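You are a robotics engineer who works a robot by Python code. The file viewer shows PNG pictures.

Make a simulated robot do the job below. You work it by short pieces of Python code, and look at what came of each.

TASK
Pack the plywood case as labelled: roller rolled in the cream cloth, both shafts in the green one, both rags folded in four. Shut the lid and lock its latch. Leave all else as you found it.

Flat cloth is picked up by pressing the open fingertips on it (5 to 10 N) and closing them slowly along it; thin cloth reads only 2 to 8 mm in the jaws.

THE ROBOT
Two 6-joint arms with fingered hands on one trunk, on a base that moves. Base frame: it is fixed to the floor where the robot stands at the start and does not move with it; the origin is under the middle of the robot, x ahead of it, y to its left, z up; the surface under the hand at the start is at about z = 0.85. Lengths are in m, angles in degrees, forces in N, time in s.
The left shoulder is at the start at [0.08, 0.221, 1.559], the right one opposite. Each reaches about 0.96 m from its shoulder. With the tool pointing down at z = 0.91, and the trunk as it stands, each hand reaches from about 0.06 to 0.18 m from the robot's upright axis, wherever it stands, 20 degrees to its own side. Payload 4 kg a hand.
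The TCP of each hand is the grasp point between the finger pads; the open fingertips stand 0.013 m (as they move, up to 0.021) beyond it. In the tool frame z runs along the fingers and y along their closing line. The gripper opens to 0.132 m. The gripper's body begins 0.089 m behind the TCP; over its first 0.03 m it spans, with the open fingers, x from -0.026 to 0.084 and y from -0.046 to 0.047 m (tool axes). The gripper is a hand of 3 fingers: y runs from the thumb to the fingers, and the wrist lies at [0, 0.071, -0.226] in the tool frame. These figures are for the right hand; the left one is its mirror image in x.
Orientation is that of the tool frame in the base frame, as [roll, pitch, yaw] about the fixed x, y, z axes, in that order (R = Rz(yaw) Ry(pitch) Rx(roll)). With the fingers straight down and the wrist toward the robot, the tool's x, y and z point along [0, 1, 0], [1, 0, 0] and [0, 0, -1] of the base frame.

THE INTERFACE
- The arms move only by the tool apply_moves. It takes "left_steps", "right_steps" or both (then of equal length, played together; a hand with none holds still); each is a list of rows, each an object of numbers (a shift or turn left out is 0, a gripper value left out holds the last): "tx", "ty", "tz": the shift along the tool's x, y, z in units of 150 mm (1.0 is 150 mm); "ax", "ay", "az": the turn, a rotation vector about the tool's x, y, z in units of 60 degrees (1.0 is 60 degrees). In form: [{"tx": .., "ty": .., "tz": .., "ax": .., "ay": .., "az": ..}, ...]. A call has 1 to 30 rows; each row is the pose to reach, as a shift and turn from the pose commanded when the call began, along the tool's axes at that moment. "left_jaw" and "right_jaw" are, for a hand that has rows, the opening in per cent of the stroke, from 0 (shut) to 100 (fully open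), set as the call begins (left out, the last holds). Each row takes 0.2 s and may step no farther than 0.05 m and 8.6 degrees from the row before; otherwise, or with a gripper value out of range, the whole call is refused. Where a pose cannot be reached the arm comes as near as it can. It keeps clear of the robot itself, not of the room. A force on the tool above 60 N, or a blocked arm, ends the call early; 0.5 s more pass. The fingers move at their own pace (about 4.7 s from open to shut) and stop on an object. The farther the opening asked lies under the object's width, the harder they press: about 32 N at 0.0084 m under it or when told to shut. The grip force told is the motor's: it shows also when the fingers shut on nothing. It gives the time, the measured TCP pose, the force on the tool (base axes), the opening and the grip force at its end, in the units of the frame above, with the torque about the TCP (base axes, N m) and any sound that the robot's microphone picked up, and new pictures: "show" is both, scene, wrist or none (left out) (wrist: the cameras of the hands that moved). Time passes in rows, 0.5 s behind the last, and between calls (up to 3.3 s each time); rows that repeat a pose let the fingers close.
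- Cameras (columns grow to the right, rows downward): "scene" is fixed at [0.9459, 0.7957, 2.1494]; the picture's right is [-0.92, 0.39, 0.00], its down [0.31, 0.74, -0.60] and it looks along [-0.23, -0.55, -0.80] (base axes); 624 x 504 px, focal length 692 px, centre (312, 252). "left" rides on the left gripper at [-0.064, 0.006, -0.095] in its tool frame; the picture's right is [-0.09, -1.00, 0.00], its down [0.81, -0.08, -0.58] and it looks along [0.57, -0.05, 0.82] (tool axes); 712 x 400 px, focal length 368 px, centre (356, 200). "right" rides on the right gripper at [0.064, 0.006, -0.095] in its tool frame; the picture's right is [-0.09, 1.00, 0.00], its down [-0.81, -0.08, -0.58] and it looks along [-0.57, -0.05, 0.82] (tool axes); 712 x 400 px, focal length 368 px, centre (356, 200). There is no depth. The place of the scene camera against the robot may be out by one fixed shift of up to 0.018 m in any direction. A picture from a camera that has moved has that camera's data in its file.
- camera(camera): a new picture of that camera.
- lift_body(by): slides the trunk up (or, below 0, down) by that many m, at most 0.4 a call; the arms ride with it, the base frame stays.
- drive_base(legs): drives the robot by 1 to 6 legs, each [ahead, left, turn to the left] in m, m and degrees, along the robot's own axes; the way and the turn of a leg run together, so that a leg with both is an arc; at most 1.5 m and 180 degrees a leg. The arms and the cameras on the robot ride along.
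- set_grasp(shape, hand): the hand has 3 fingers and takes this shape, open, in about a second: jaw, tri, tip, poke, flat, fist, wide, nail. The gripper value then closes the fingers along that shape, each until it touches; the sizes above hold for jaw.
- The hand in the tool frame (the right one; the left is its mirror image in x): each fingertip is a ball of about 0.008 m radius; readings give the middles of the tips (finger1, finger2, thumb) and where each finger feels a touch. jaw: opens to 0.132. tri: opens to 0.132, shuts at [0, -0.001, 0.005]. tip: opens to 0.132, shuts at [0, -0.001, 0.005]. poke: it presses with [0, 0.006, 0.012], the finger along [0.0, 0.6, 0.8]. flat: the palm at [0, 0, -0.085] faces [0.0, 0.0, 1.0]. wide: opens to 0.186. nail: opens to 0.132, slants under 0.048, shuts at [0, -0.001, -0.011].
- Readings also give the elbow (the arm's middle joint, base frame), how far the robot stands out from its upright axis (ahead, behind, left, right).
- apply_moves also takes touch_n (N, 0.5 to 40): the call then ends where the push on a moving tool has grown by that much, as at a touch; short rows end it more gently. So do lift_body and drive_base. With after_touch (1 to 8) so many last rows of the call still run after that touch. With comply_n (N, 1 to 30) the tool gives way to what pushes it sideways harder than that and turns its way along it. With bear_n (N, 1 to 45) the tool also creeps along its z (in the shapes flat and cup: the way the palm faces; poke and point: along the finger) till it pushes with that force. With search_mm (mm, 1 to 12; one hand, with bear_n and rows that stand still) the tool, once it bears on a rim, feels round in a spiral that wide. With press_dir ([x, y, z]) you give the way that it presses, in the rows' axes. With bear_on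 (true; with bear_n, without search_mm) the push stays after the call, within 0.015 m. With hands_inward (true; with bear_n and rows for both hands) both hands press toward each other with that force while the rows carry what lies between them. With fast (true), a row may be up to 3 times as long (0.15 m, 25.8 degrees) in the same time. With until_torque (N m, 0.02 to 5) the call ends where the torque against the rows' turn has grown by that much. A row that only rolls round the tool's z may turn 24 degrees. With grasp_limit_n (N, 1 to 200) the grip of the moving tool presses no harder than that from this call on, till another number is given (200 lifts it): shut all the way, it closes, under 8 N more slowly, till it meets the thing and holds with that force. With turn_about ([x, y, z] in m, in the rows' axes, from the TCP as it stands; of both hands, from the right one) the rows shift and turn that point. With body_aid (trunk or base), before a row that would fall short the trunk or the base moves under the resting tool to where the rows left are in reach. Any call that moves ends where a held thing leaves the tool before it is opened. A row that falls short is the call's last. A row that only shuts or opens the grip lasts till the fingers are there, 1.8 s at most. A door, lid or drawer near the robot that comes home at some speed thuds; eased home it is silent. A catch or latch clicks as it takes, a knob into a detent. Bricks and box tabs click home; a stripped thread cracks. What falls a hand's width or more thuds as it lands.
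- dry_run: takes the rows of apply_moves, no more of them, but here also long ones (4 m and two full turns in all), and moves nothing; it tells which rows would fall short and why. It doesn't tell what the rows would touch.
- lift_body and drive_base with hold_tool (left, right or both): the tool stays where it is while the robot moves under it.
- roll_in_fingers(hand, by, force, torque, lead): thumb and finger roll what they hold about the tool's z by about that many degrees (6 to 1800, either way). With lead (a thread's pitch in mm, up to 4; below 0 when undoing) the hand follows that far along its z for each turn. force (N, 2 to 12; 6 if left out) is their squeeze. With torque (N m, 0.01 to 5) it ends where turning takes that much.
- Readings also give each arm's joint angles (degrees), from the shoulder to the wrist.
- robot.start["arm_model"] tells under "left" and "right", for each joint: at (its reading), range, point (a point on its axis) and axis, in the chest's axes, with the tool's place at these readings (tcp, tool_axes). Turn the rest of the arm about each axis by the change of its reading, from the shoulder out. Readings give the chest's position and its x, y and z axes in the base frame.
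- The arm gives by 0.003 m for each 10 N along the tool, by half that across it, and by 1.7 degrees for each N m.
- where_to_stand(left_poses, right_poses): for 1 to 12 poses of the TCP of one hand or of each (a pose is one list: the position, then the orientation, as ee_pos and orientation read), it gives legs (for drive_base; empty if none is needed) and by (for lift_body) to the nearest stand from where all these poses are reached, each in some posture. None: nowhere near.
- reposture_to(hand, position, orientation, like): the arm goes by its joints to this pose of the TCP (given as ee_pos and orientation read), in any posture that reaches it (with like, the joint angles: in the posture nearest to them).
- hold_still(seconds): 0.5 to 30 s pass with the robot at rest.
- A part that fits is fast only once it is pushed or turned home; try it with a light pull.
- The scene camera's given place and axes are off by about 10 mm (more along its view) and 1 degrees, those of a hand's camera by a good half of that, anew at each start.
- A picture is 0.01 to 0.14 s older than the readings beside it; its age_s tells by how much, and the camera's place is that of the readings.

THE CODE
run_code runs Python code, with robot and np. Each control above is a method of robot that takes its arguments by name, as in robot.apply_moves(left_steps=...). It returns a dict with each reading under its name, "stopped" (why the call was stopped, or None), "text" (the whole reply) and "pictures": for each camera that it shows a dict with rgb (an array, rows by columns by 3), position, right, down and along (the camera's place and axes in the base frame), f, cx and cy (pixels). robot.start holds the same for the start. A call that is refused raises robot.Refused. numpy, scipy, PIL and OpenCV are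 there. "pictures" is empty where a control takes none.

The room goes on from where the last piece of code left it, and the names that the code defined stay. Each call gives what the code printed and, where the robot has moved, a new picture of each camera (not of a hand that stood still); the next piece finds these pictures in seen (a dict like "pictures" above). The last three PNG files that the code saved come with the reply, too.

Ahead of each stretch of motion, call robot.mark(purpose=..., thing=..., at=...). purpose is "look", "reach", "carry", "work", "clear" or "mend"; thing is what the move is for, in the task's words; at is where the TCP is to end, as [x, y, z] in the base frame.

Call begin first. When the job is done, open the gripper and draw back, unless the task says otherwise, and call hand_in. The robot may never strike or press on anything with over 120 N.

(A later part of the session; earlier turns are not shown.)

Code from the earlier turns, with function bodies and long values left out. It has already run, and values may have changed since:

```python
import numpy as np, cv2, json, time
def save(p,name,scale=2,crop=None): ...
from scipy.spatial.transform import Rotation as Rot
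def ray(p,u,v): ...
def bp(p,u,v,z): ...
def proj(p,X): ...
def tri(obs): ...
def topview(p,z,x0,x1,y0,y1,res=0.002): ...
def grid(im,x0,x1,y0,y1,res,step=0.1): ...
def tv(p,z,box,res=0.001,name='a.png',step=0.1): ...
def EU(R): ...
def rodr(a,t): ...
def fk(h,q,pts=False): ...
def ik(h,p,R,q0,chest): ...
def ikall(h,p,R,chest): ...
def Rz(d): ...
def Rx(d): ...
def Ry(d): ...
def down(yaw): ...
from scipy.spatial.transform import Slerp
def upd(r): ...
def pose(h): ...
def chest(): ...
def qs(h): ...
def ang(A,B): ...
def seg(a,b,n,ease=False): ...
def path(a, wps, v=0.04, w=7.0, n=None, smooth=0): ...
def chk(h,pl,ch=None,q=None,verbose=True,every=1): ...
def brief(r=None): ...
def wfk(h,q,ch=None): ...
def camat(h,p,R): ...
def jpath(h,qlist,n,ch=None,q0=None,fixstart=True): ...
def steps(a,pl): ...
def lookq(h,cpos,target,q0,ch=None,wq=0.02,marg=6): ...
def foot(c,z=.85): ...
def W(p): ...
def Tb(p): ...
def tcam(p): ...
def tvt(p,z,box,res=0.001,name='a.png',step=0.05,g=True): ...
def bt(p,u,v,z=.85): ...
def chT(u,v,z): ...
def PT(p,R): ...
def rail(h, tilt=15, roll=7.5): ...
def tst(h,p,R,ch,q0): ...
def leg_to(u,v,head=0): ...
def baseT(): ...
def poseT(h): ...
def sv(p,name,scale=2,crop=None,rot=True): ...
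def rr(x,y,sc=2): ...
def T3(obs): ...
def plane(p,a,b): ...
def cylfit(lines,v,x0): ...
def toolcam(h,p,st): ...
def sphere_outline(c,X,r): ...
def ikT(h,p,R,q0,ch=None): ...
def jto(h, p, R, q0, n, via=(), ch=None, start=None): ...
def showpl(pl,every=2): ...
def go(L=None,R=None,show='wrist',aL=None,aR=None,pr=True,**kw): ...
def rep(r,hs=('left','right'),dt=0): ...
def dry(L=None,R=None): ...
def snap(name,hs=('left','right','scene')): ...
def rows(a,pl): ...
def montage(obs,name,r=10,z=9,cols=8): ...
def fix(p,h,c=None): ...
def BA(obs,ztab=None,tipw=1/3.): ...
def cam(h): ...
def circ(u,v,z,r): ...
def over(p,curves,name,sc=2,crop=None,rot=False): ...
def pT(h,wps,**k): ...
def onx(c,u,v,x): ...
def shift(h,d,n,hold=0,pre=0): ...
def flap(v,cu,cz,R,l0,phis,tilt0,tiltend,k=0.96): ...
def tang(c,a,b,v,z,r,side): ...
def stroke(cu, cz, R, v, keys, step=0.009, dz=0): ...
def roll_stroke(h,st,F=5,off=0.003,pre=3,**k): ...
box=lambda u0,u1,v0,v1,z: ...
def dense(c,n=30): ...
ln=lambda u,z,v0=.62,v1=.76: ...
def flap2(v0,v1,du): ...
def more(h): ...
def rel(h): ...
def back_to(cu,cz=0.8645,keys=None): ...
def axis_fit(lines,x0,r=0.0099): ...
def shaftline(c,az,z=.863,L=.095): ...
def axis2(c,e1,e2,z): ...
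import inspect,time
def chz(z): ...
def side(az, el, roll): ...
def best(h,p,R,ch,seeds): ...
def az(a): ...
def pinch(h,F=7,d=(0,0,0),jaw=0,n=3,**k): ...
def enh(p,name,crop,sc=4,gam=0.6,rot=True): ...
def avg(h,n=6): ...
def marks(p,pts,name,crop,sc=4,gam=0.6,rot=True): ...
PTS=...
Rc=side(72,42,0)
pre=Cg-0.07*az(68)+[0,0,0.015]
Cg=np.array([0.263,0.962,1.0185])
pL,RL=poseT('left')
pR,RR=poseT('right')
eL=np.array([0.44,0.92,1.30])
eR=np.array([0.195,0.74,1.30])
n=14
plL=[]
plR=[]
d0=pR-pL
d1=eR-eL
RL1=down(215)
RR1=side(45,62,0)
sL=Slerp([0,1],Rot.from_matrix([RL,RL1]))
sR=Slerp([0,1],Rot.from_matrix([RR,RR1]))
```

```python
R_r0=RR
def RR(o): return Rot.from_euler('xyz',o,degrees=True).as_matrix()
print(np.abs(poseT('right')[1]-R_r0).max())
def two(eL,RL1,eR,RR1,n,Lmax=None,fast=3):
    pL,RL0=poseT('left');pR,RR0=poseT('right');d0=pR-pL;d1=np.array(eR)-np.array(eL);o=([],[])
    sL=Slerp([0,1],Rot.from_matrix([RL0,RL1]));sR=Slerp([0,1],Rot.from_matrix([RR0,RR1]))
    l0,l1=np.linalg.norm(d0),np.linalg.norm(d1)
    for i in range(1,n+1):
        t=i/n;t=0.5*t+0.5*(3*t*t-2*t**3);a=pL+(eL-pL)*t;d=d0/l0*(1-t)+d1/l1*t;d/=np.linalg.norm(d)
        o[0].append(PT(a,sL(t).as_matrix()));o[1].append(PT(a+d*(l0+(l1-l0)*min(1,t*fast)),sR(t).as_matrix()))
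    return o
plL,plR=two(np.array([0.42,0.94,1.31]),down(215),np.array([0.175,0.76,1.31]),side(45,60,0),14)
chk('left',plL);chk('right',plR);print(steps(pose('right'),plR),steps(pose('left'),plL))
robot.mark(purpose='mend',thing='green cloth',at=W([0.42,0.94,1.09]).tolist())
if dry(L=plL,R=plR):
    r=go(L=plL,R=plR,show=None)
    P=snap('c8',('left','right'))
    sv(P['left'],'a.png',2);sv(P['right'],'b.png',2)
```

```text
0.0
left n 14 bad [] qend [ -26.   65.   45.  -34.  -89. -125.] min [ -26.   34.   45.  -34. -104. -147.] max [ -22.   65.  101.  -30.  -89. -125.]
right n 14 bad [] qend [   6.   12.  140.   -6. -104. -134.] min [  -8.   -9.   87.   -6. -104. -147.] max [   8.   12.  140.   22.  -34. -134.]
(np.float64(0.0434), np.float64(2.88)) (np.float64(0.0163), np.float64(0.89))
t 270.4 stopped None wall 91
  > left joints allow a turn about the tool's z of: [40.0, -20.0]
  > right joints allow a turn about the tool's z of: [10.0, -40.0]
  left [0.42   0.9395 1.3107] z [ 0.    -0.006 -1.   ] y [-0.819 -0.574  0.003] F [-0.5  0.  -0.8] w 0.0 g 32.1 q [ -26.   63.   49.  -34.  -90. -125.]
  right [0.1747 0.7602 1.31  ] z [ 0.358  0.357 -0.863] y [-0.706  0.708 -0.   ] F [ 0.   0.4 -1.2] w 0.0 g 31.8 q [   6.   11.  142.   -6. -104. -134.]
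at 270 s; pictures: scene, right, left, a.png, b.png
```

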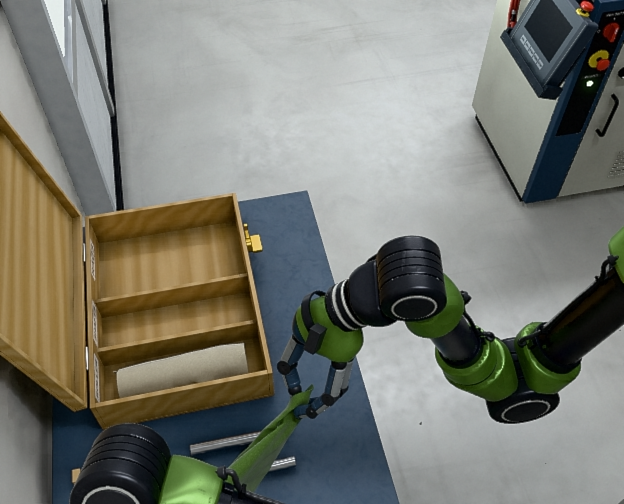

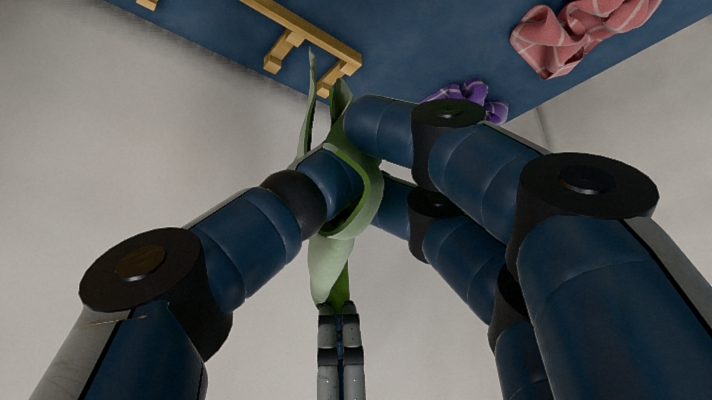

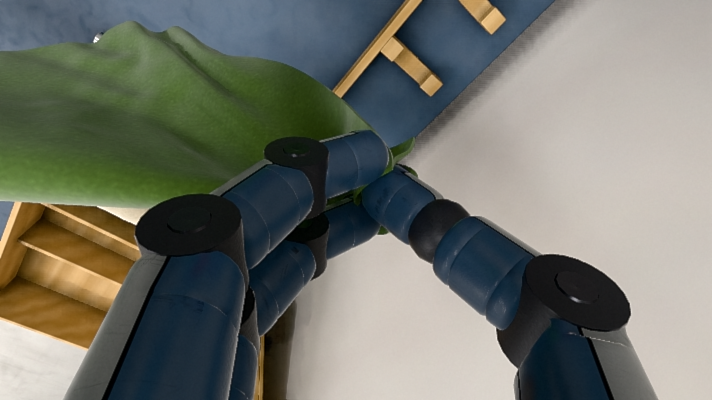

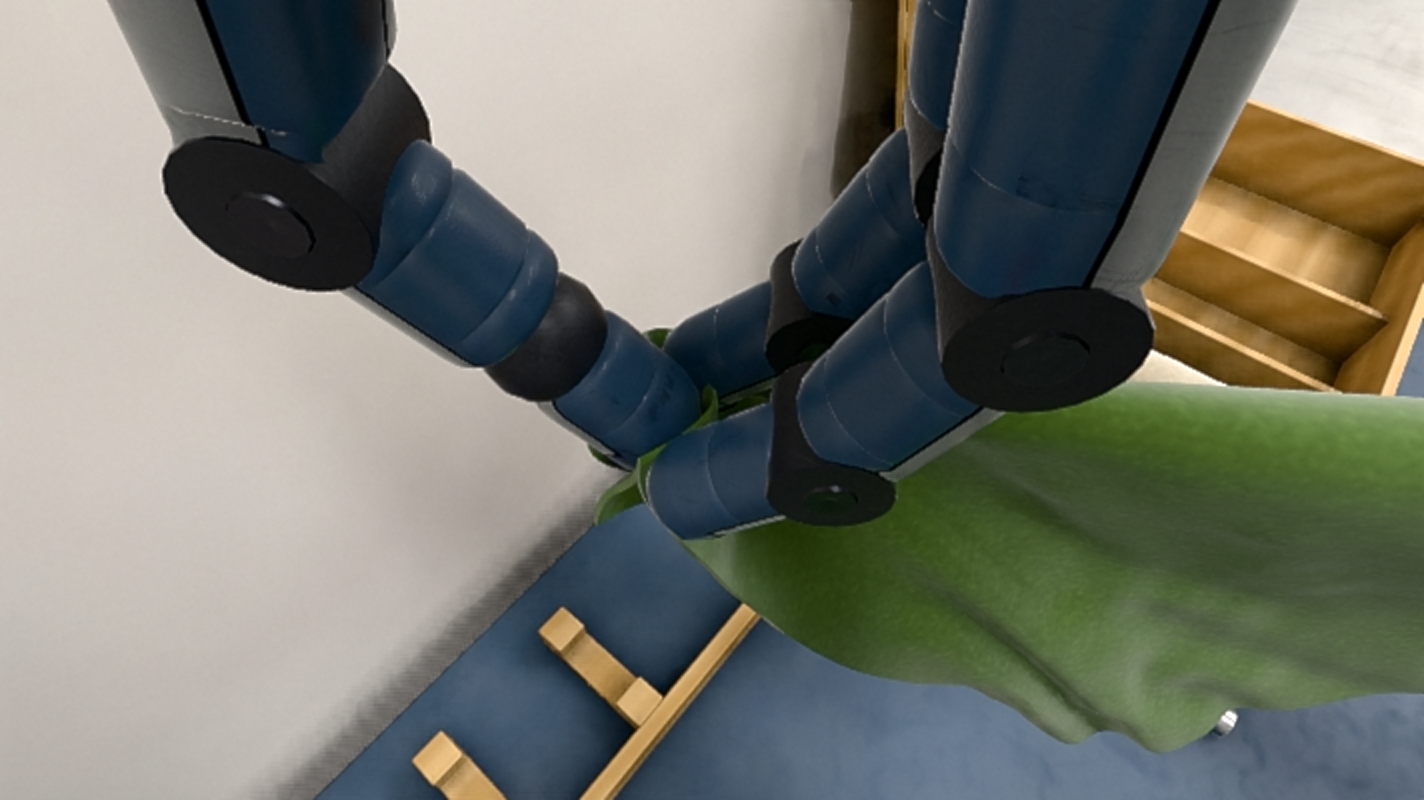

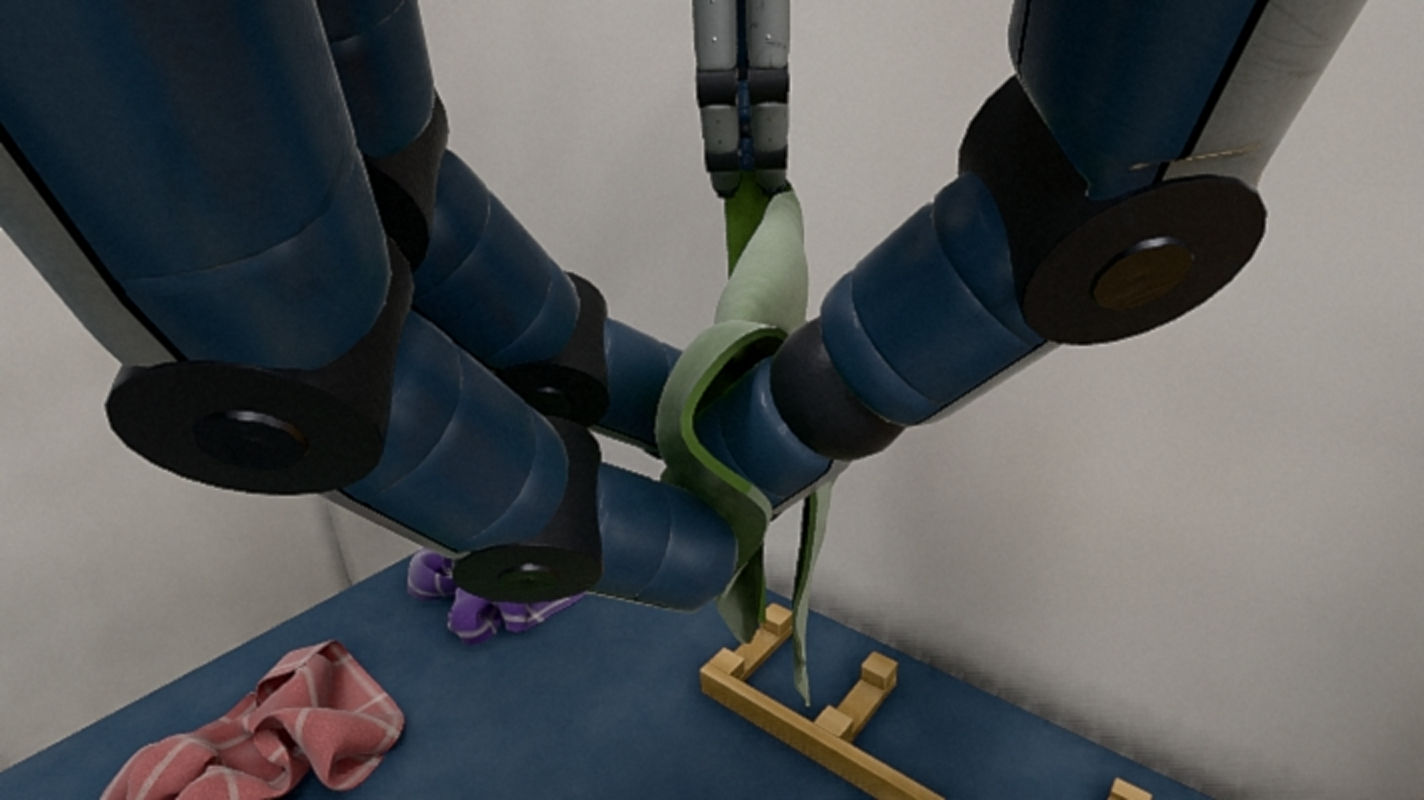

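```python
t0=time.time();r=upd(robot.lift_body(by=-0.23));rep(r,dt=time.time()-t0);print(chest()[0])
pL,RL0=poseT('left');pR,RR0=poseT('right')
eL=np.array([0.32,1.097,0.873]);eR=np.array([0.072,0.915,0.877])
prof=[(0.03,0.10),(0.10,0.18),(0.25,0.30),(0.5,0.52),(0.8,0.80),(0.95,0.94),(1,1)]
def lay(p0,R0,p1,R1,prof,n):
    s=Slerp([0,1],Rot.from_matrix([R0,R1]));pr=np.array([(0,0)]+prof);L=np.r_[0,np.cumsum(np.linalg.norm(np.diff(pr,axis=0),axis=1))];L/=L[-1];o=[]
    for i in range(1,n+1):
        t=i/n;a,b=np.interp(t,L,pr[:,0]),np.interp(t,L,pr[:,1])
        o.append(PT(p0+(p1-p0)*[a,a,b],s(t).as_matrix()))
    return o
plL=lay(pL,RL0,eL,down(215),prof,16);plR=lay(pR,RR0,eR,side(45,72,0),prof,16)
chk('left',plL);chk('right',plR);print(dry(L=plL,R=plR))
P=snap('c9',('left','right'))
sv(P['left'],'a.png',2);sv(P['right'],'b.png',2)
```

```text
t 277.1 stopped None wall 113
  left [0.4199 0.9401 1.081 ] z [ 0.    -0.006 -1.   ] y [-0.819 -0.574  0.003] F [-0.8 -0.   0.1] w 0.0 g 32.2 q [ -26.   63.   49.  -34.  -90. -125.]
  right [0.1737 0.7601 1.0804] z [ 0.359  0.357 -0.863] y [-0.705  0.71  -0.   ] F [ 0.7  0.3 -0.5] w 0.0 g 32.2 q [   6.   11.  142.   -6. -104. -134.]
[0.336  0.7608 1.3485]
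left n 16 bad [] qend [ -15.   27.   81.  -30.  -81. -132.] min [ -25.   27.   47.  -34.  -89. -132.] max [ -15.   62.   81.  -30.  -81. -124.]
right n 16 bad [] qend [ -34.  -13.  129.  -36.  -90. -104.] min [ -34.  -13.  129.  -36. -101. -134.] max [   5.    9.  141.   -7.  -90. -104.]
True
at 278 s; pictures: scene, right, left, a.png, b.png
```

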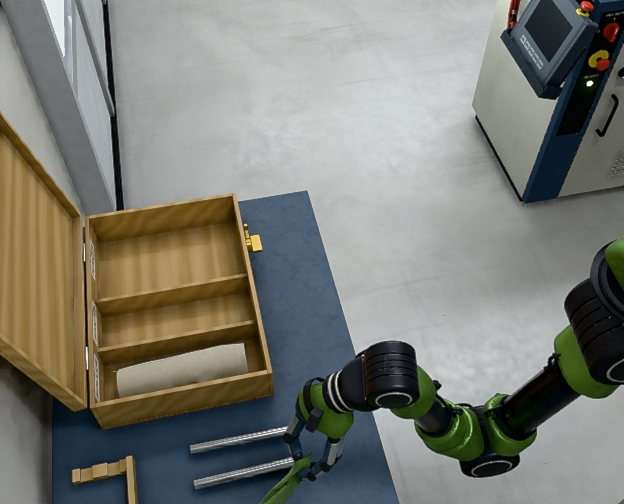

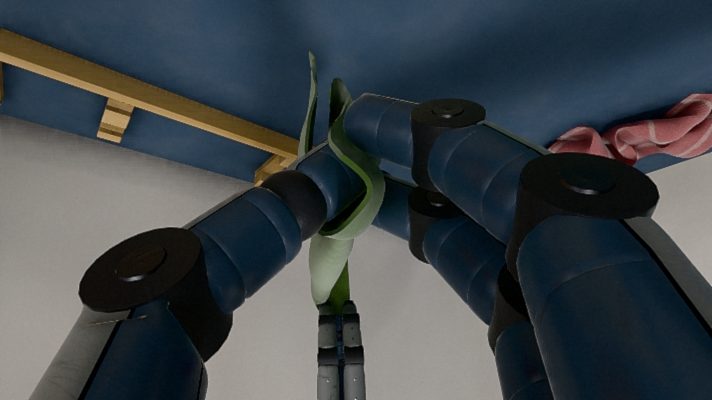

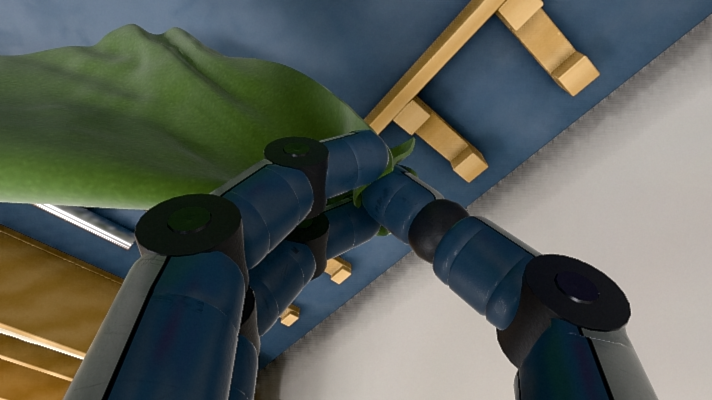

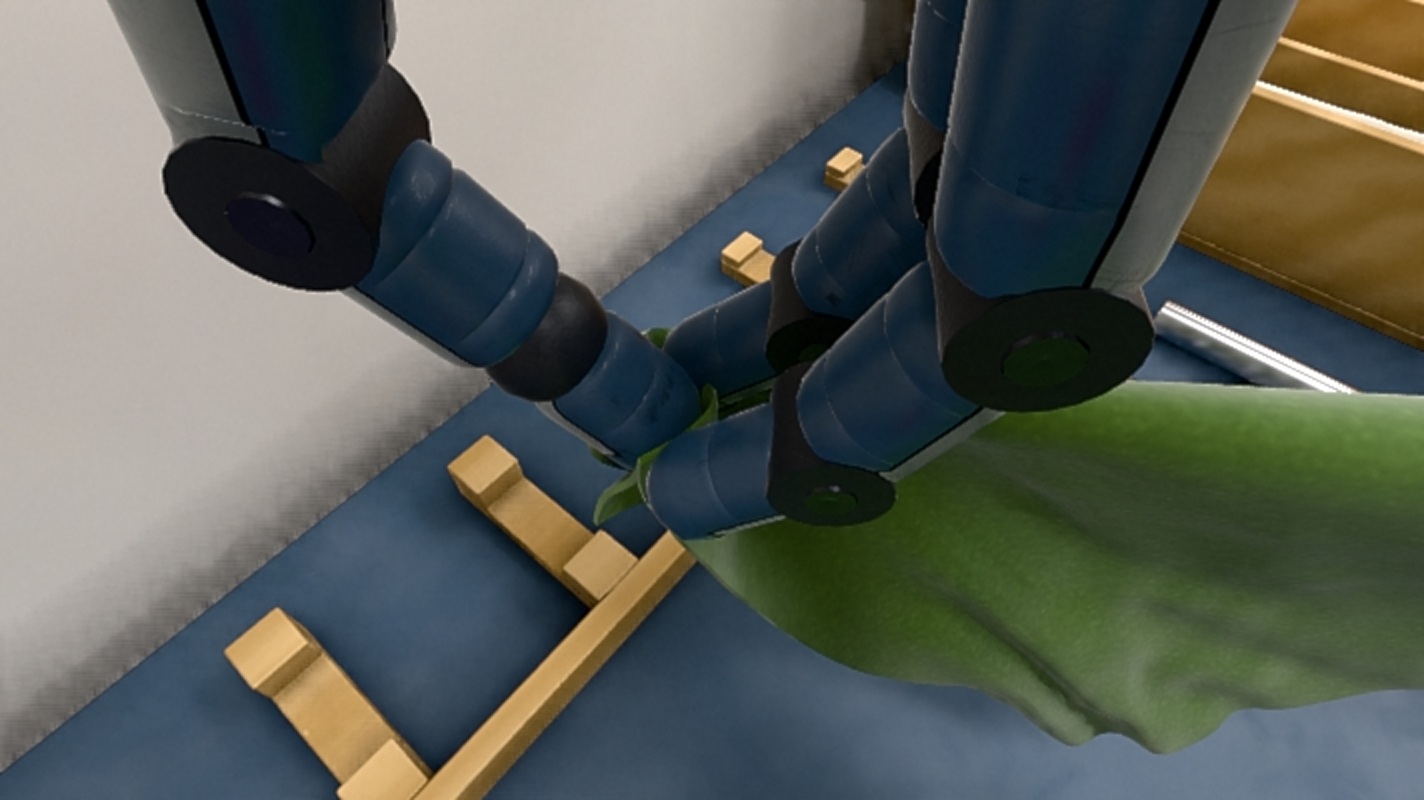

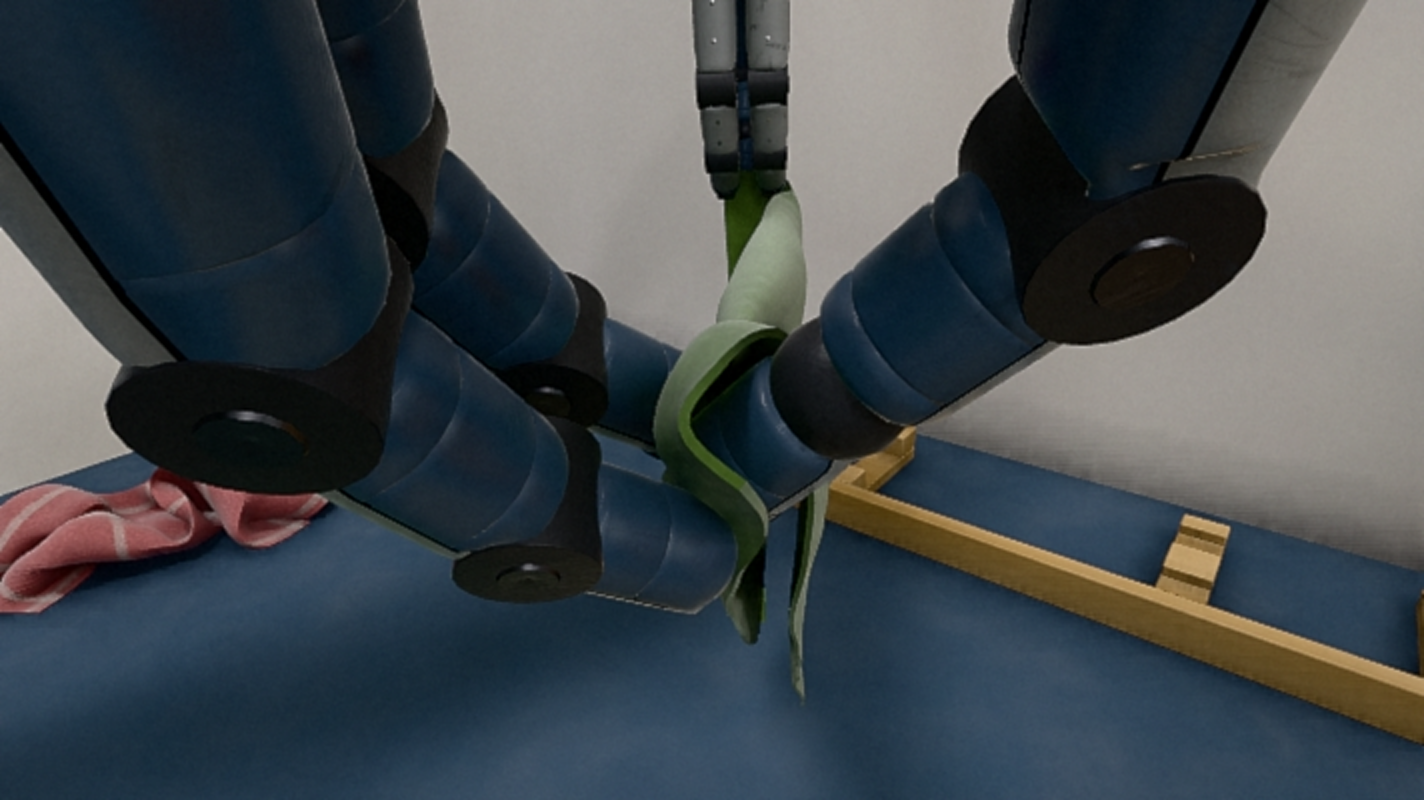

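```python
robot.mark(purpose='mend',thing='green cloth',at=W(eL).tolist())
r=go(L=plL,R=plR,show=None)
P=snap('c10',('left','right'))
sv(P['left'],'a.png',2); sv(P['right'],'b.png',2)
```

```text
t 282.3 stopped None wall 92
  > left joints allow a turn about the tool's z of: [30.0, -60.0]
  > right joints allow a turn about the tool's z of: [30.0, -60.0]
  left [0.3211 1.0971 0.8727] z [ 0.001  0.001 -1.   ] y [-0.819 -0.574 -0.002] F [-0.6  0.3  0.1] w 0.0 g 31.7 q [ -16.   26.   82.  -30.  -82. -132.]
  right [0.0718 0.9139 0.8769] z [ 0.215  0.219 -0.952] y [-0.71   0.704  0.002] F [ 0.8  0.8 -1.1] w 0.0 g 31.6 q [ -34.  -13.  130.  -36.  -90. -104.]
at 282 s; pictures: scene, right, left, a.png, b.png
```

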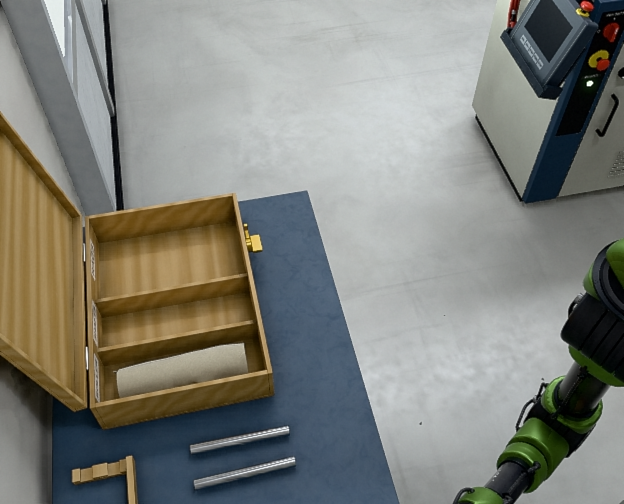

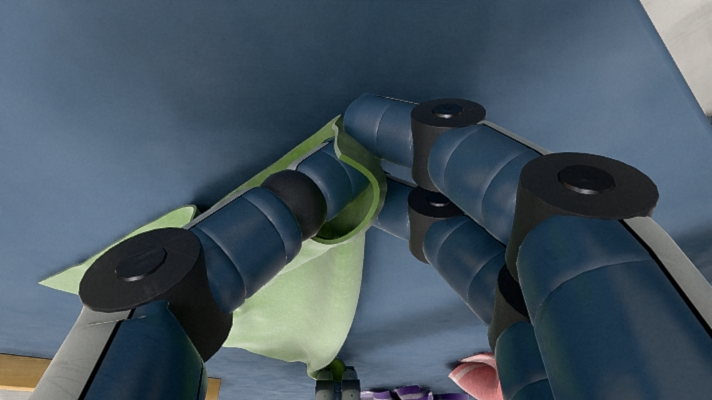

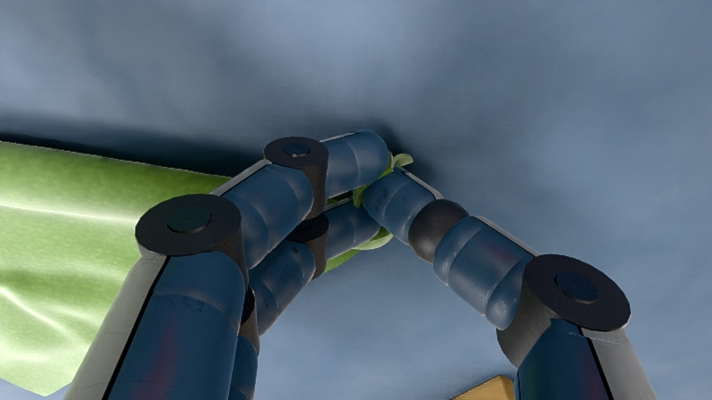

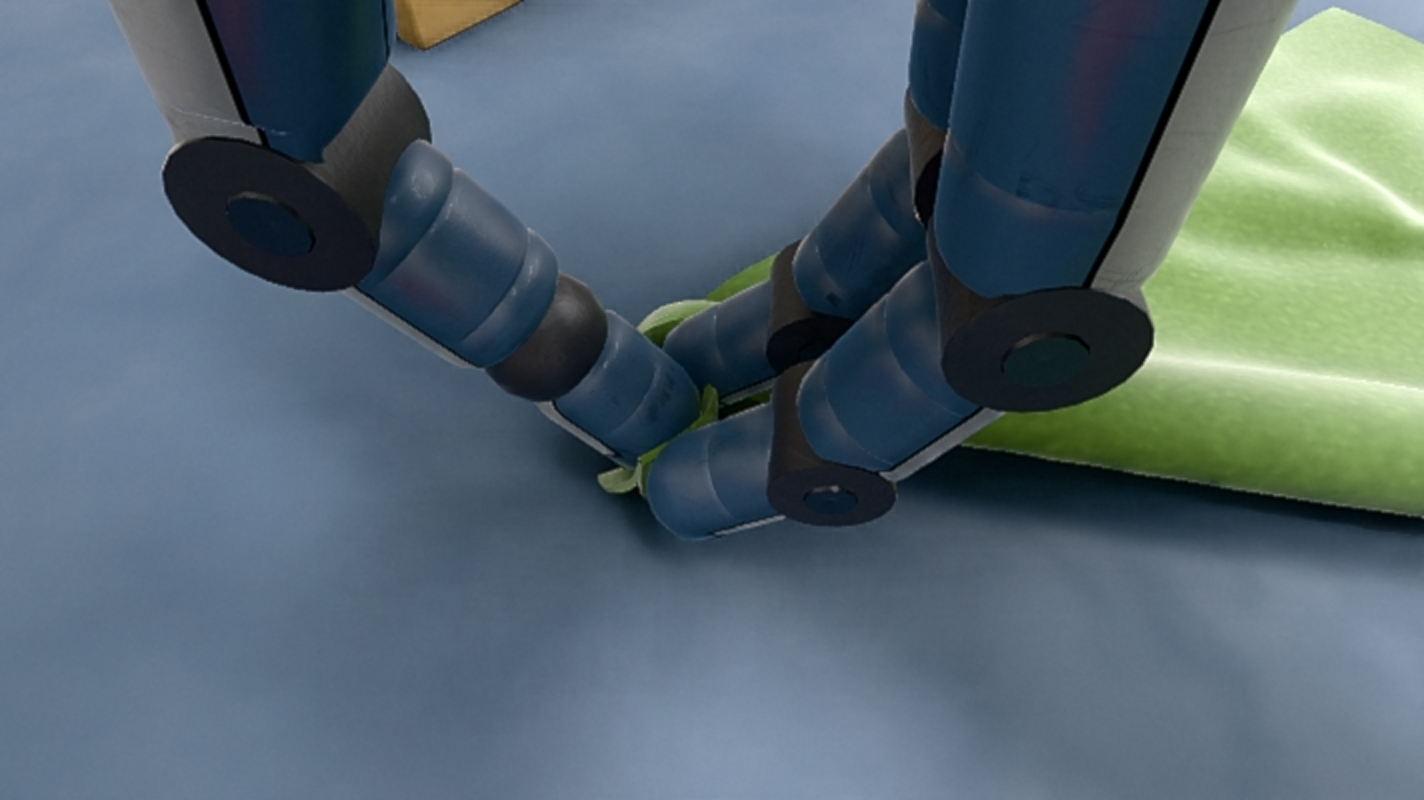

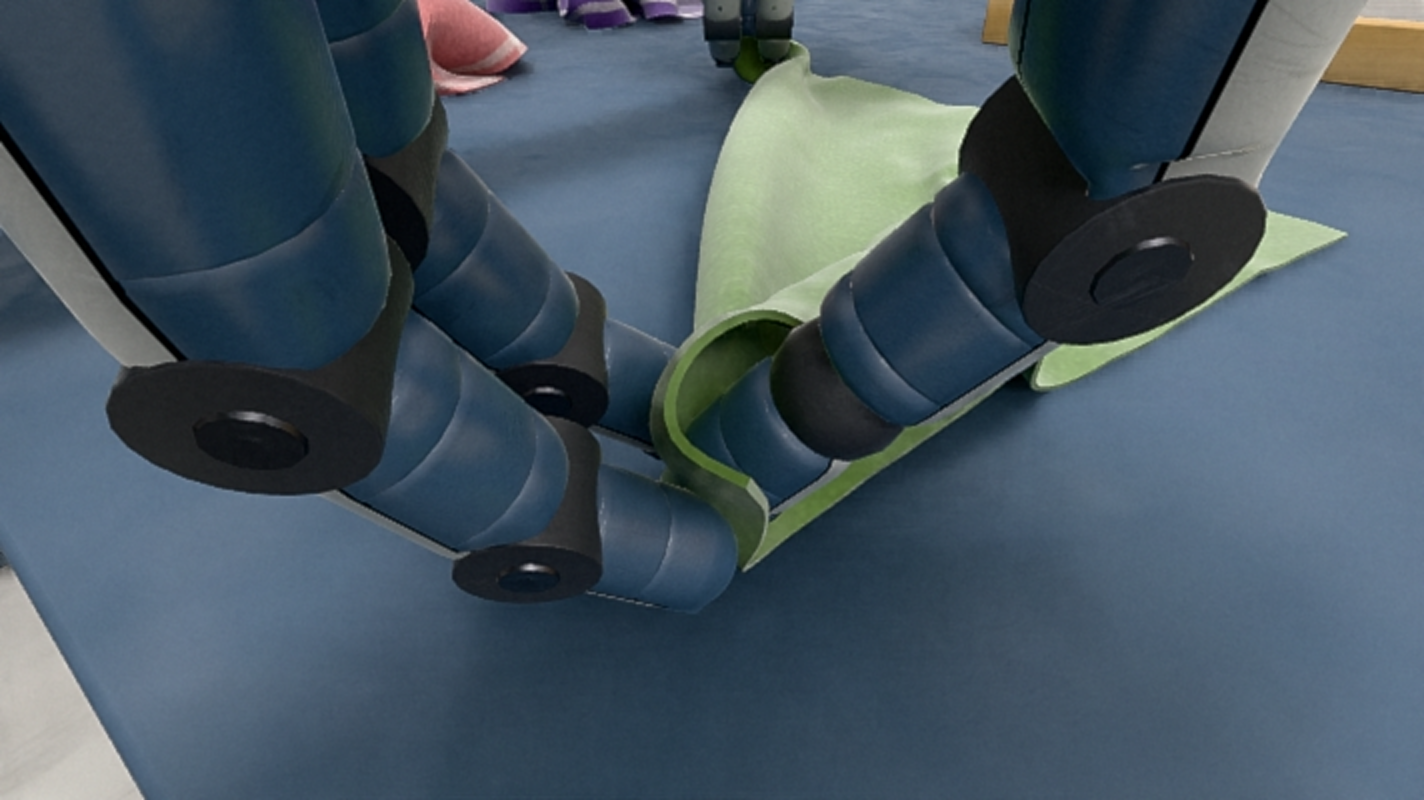

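```python
Bp=bt(P['right'],*rr(1347,235),0.852);print('B',Bp,bt(P['left'],*rr(1333,8),0.852))
r=go(L=[pose('left')]*2,R=[pose('right')]*2,left_jaw=25,right_jaw=25,show=None,pr=False)
pL,RL0=poseT('left');pR,RR0=poseT('right')
plR=pT('right',[(pR+0.022*az(225)+[0,0,0.002],RR0),(pR+0.032*az(230)+[0,0,0.03],RR0),(pR+[0.03,-0.06,0.09],side(45,80,0)),(np.array([0.25,0.80,0.97]),down(135))],n=14,smooth=1)
plL=pT('left',[(pL+[0,0,0.03],RL0),(np.array([0.27,1.17,1.04]),down(205))],n=14,smooth=1)
chk('left',plL);chk('right',plR)
robot.mark(purpose='mend',thing='green cloth',at=W([0.28,0.87,0.866]).tolist())
if dry(L=plL,R=plR):
    r=go(L=plL,R=plR,left_jaw=60,right_jaw=23,show=None)
    P=snap('c11',('left','right'))
    sv(P['left'],'a.png',2);sv(P['right'],'b.png',2);tvt(P['left'],0.853,(0.0,0.45,0.75,1.25),0.0005,'c.png')
```

```text
B [0.2758 0.851  0.852 ] [0.2777 0.8536 0.852 ]
left n 14 bad [] qend [  -7.   28.  110.  -21. -102. -158.] min [ -15.   26.   82.  -30. -102. -158.] max [  -7.   28.  110.  -21.  -83. -132.]
right n 14 bad [] qend [ -11.   22.  106.  -33. -101. -139.] min [ -32.  -16.  106.  -35. -105. -139.] max [ -11.   22.  137.  -32.  -90. -105.]
t 290.6 stopped None wall 15
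  > left joints allow a turn about the tool's z of: [10.0, -40.0]
  > right joints allow a turn about the tool's z of: [30.0, -40.0]
  left [0.2697 1.1698 1.0405] z [ 0.001 -0.002 -1.   ] y [-0.907 -0.421  0.   ] F [-0.4 -0.3  0. ] w 0.0781 g 0.1 q [  -8.   28.  111.  -21. -103. -158.]
  right [0.2499 0.8005 0.9712] z [-0.001 -0.004 -1.   ] y [-0.706  0.708 -0.002] F [ 0.4  0.9 -1. ] w 0.0301 g 0.0 q [ -11.   22.  107.  -33. -101. -139.]
at 291 s; pictures: scene, right, left, a.png, b.png, c.png
```

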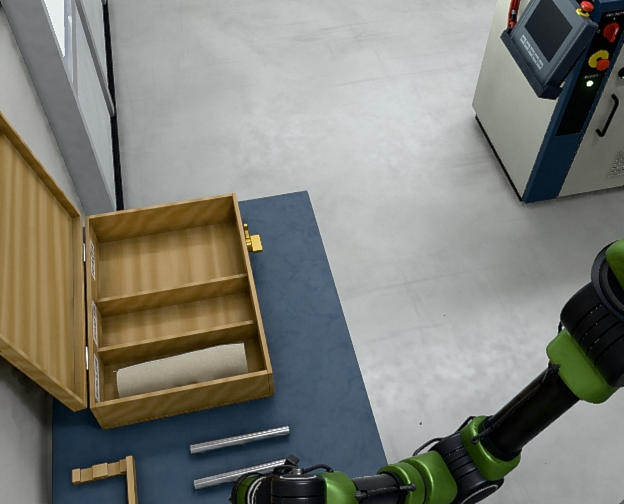

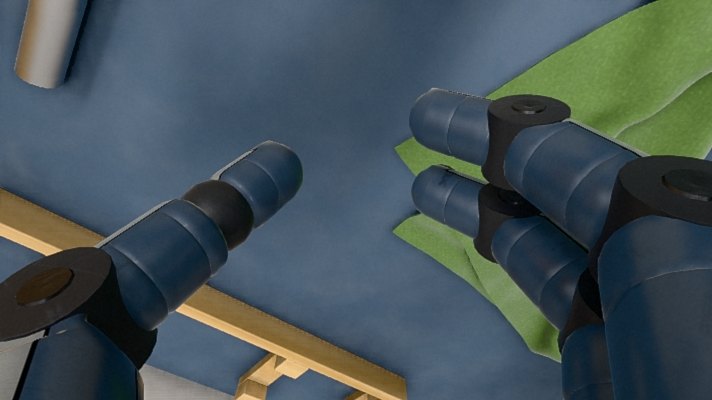

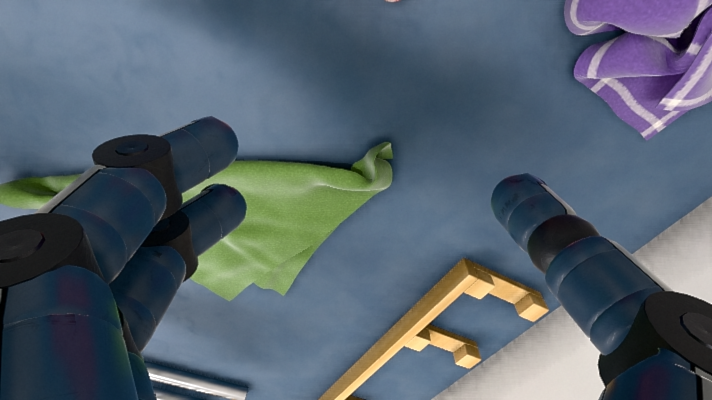

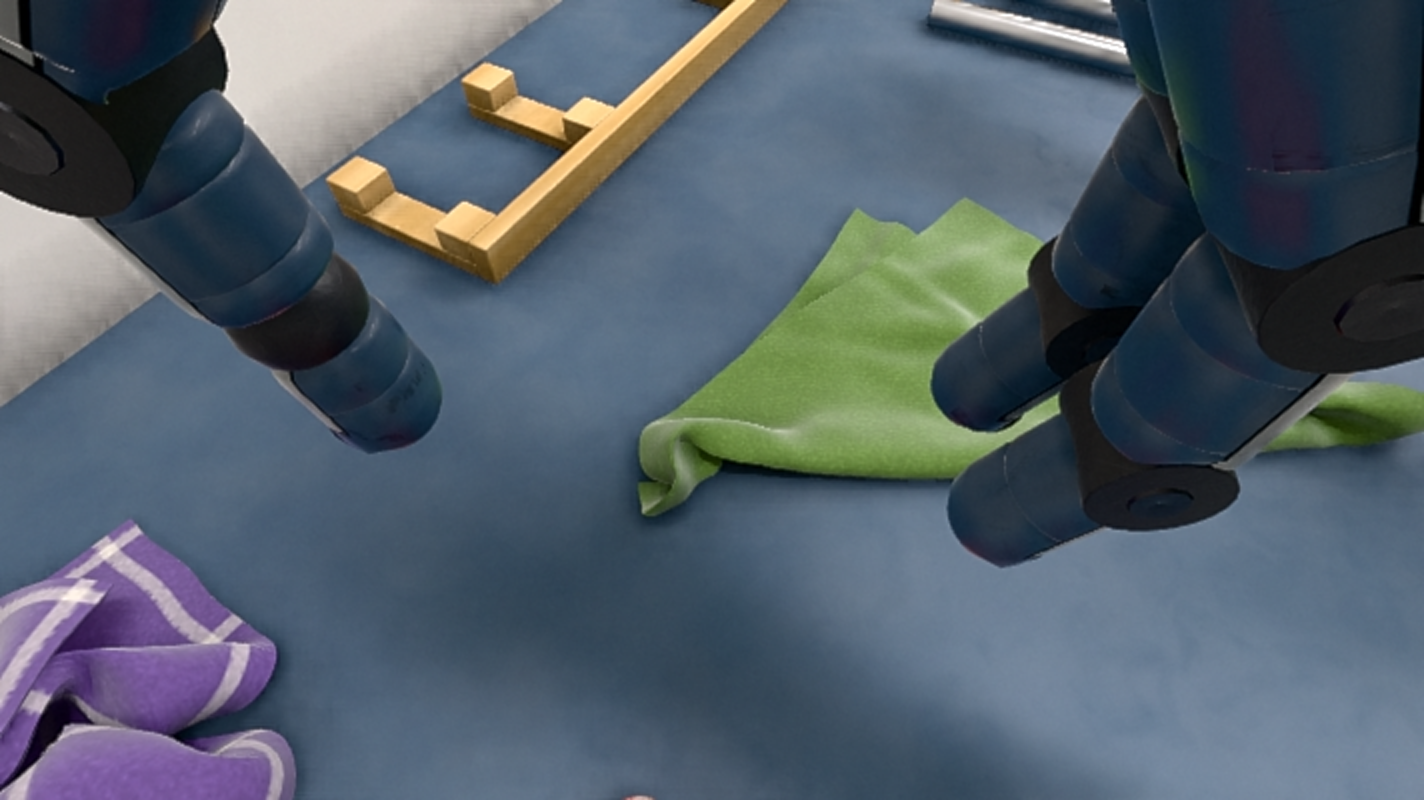

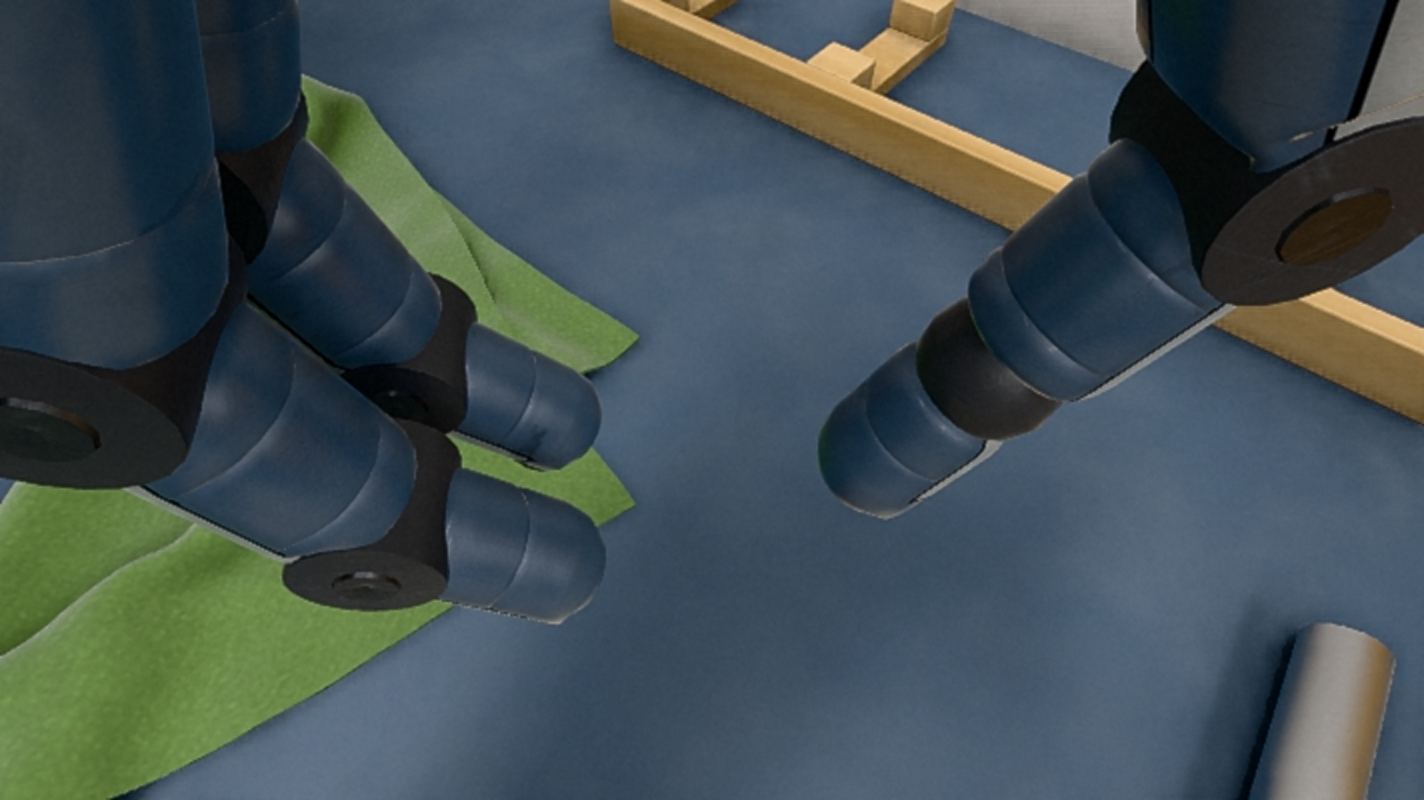

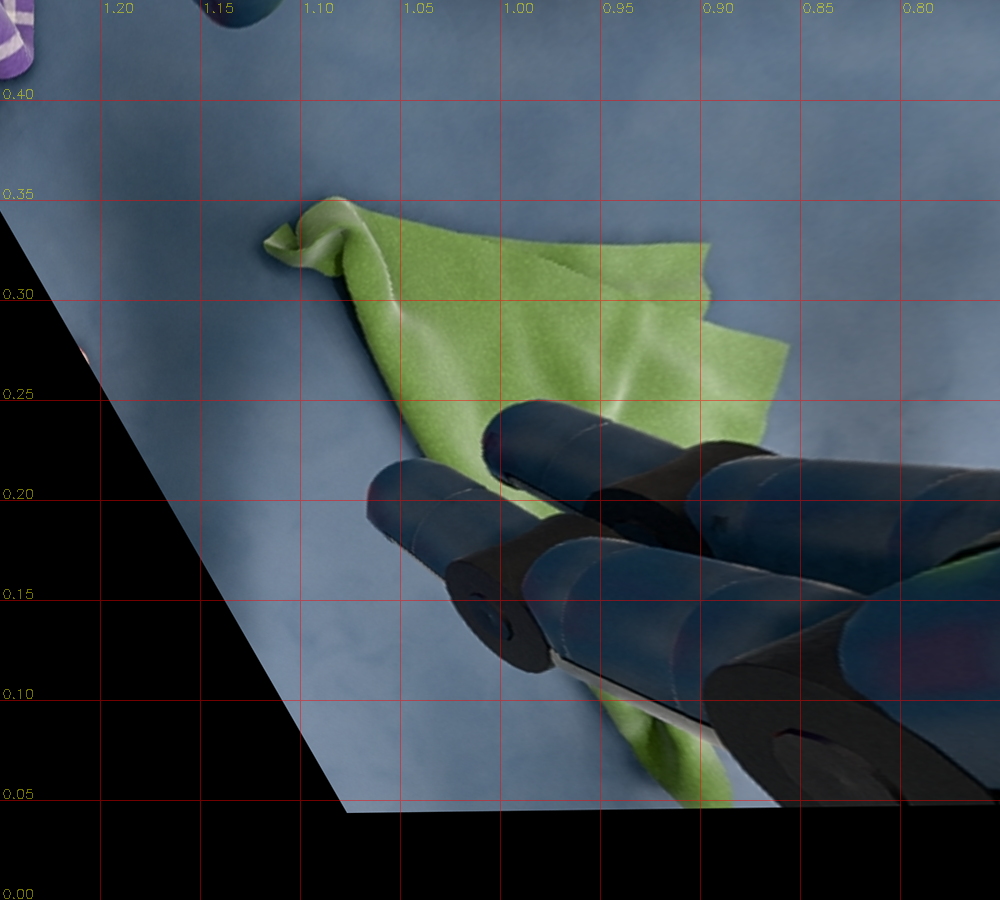

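```python
def links(h,q,ch=None):
    ch=ch or chest();p,R,Pj=fk(h,q,True)
    pts=[Pj[1],Pj[3],Pj[5],p+R@[0,0,-0.12],p]
    return np.array([Tb(ch[0]+ch[1]@x) for x in pts])
def dens(A,n=8): return np.vstack([np.linspace(A[i],A[i+1],n) for i in range(len(A)-1)])
def clear(plL,plR,ch=None):
    ch=ch or chest();qL,qR=qs('left'),qs('right');n=max(len(plL or []),len(plR or []));o=[]
    for i in range(n):
        if plL: qL,_=ik('left',*plL[min(i,len(plL)-1)],qL,ch)
        if plR: qR,_=ik('right',*plR[min(i,len(plR)-1)],qR,ch)
        a,b=dens(links('left',qL,ch)),dens(links('right',qR,ch));o.append(np.linalg.norm(a[:,None]-b[None],axis=2).min())
    return np.round(o,2)
Bp,e=T3([(P['left'],*rr(966,198)),(P['right'],*rr(636,504))]);print(Bp,e)
tvt(P['right'],0.853,(0.1,0.40,0.80,1.05),0.0004,'c.png')
qR2,e=ikT('right',[0.085,1.125,0.88],down(135),qs('right'));print(np.round(qR2),e,links('right',qR2).round(2))
for pl_ in ([0.27,1.17,1.04],[0.30,1.42,1.08],[0.36,1.45,1.08]):
    qL2,e=ikT('left',pl_,down(215),qs('left'));a,b=dens(links('left',qL2)),dens(links('right',qR2));print(pl_,np.round(qL2),round(e,1),np.linalg.norm(a[:,None]-b[None],axis=2).min())
```

```text
[0.278  0.8519 0.8504] [array([-0.2, -0.2]), array([-0.4,  0.4])]
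[ -55.   22.    0.   90.  -43. -112.  -98.] 2.4162883740364385e-13 [[-0.26  0.76  1.35]
 [-0.16  0.91  1.01]
 [ 0.04  1.18  1.11]
 [ 0.09  1.13  1.  ]
 [ 0.09  1.13  0.88]]
[0.27, 1.17, 1.04] [  -9.   29.    0.  108.  -28. -105. -151.] 0.0 0.016879197031006835
[0.3, 1.42, 1.08] [  20.   39.    0.   98.  -10.  -98. -169.] 0.0 0.12713153659170556
[0.36, 1.45, 1.08] [  21.   47.    0.   81.  -10.  -89. -168.] 0.0 0.135703681116227
at 291 s; pictures: c.png
```

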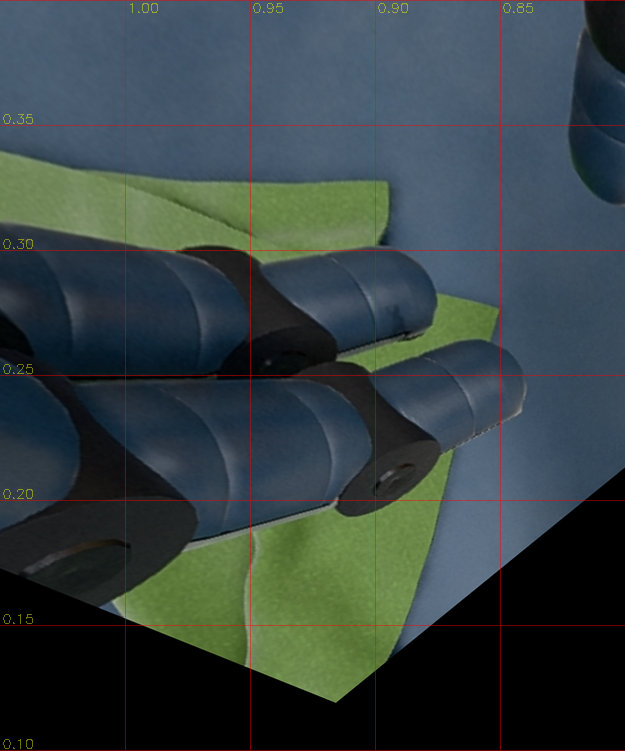

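```python
g=np.array([0.278,0.8519,0.868])+0.034*az(166)+0.016*az(76);print(g)
Rb=down(168)
plL=pT('left',[(np.array([0.25,0.93,0.96]),down(175)),(g+[0,0,0.025],Rb),(g,Rb)],n=14,smooth=1)
plR=pT('right',[(np.array([0.30,0.68,1.0]),down(140))],n=8);plR+=[plR[-1]]*6
chk('left',plL);chk('right',plR);print(clear(plL,plR))
robot.mark(purpose='mend',thing='green cloth',at=W(g).tolist())
if dry(L=plL,R=plR):
    r=go(L=plL,R=plR,left_jaw=19,show=None)
    P=snap('c12',('left','right'))
    sv(P['left'],'a.png',2)
```

```text
[0.2489 0.8757 0.868 ]
left n 14 bad [] qend [ -35.   26.   81.  -16.  -70. -156.] min [ -35.   26.   81.  -21. -101. -158.] max [ -10.   27.  110.  -16.  -70. -156.]
right n 14 bad [] qend [   4.   29.   99.  -22.  -94. -153.] min [  -9.   23.   99.  -32. -100. -153.] max [   4.   29.  106.  -22.  -94. -141.]
[0.29 0.28 0.28 0.27 0.27 0.26 0.25 0.24 0.22 0.2  0.19 0.18 0.17 0.17]
t 294.6 stopped None wall 14
  > left joints allow a turn about the tool's z of: [10.0, -100.0]
  > right joints allow a turn about the tool's z of: [50.0, -20.0]
  left [0.2495 0.8763 0.8667] z [ 0.002  0.001 -1.   ] y [-0.979  0.203 -0.002] F [-0.2 -0.1  0. ] w 0.0239 g 0.0 q [ -36.   26.   82.  -16.  -71. -155.]
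  right [0.2994 0.6789 0.9994] z [ 0.005  0.    -1.   ] y [-0.766  0.643 -0.003] F [ 0.6  1.1 -0.8] w 0.0301 g 0.1 q [   4.   29.  101.  -22.  -94. -153.]
at 295 s; pictures: scene, right, left, a.png
```

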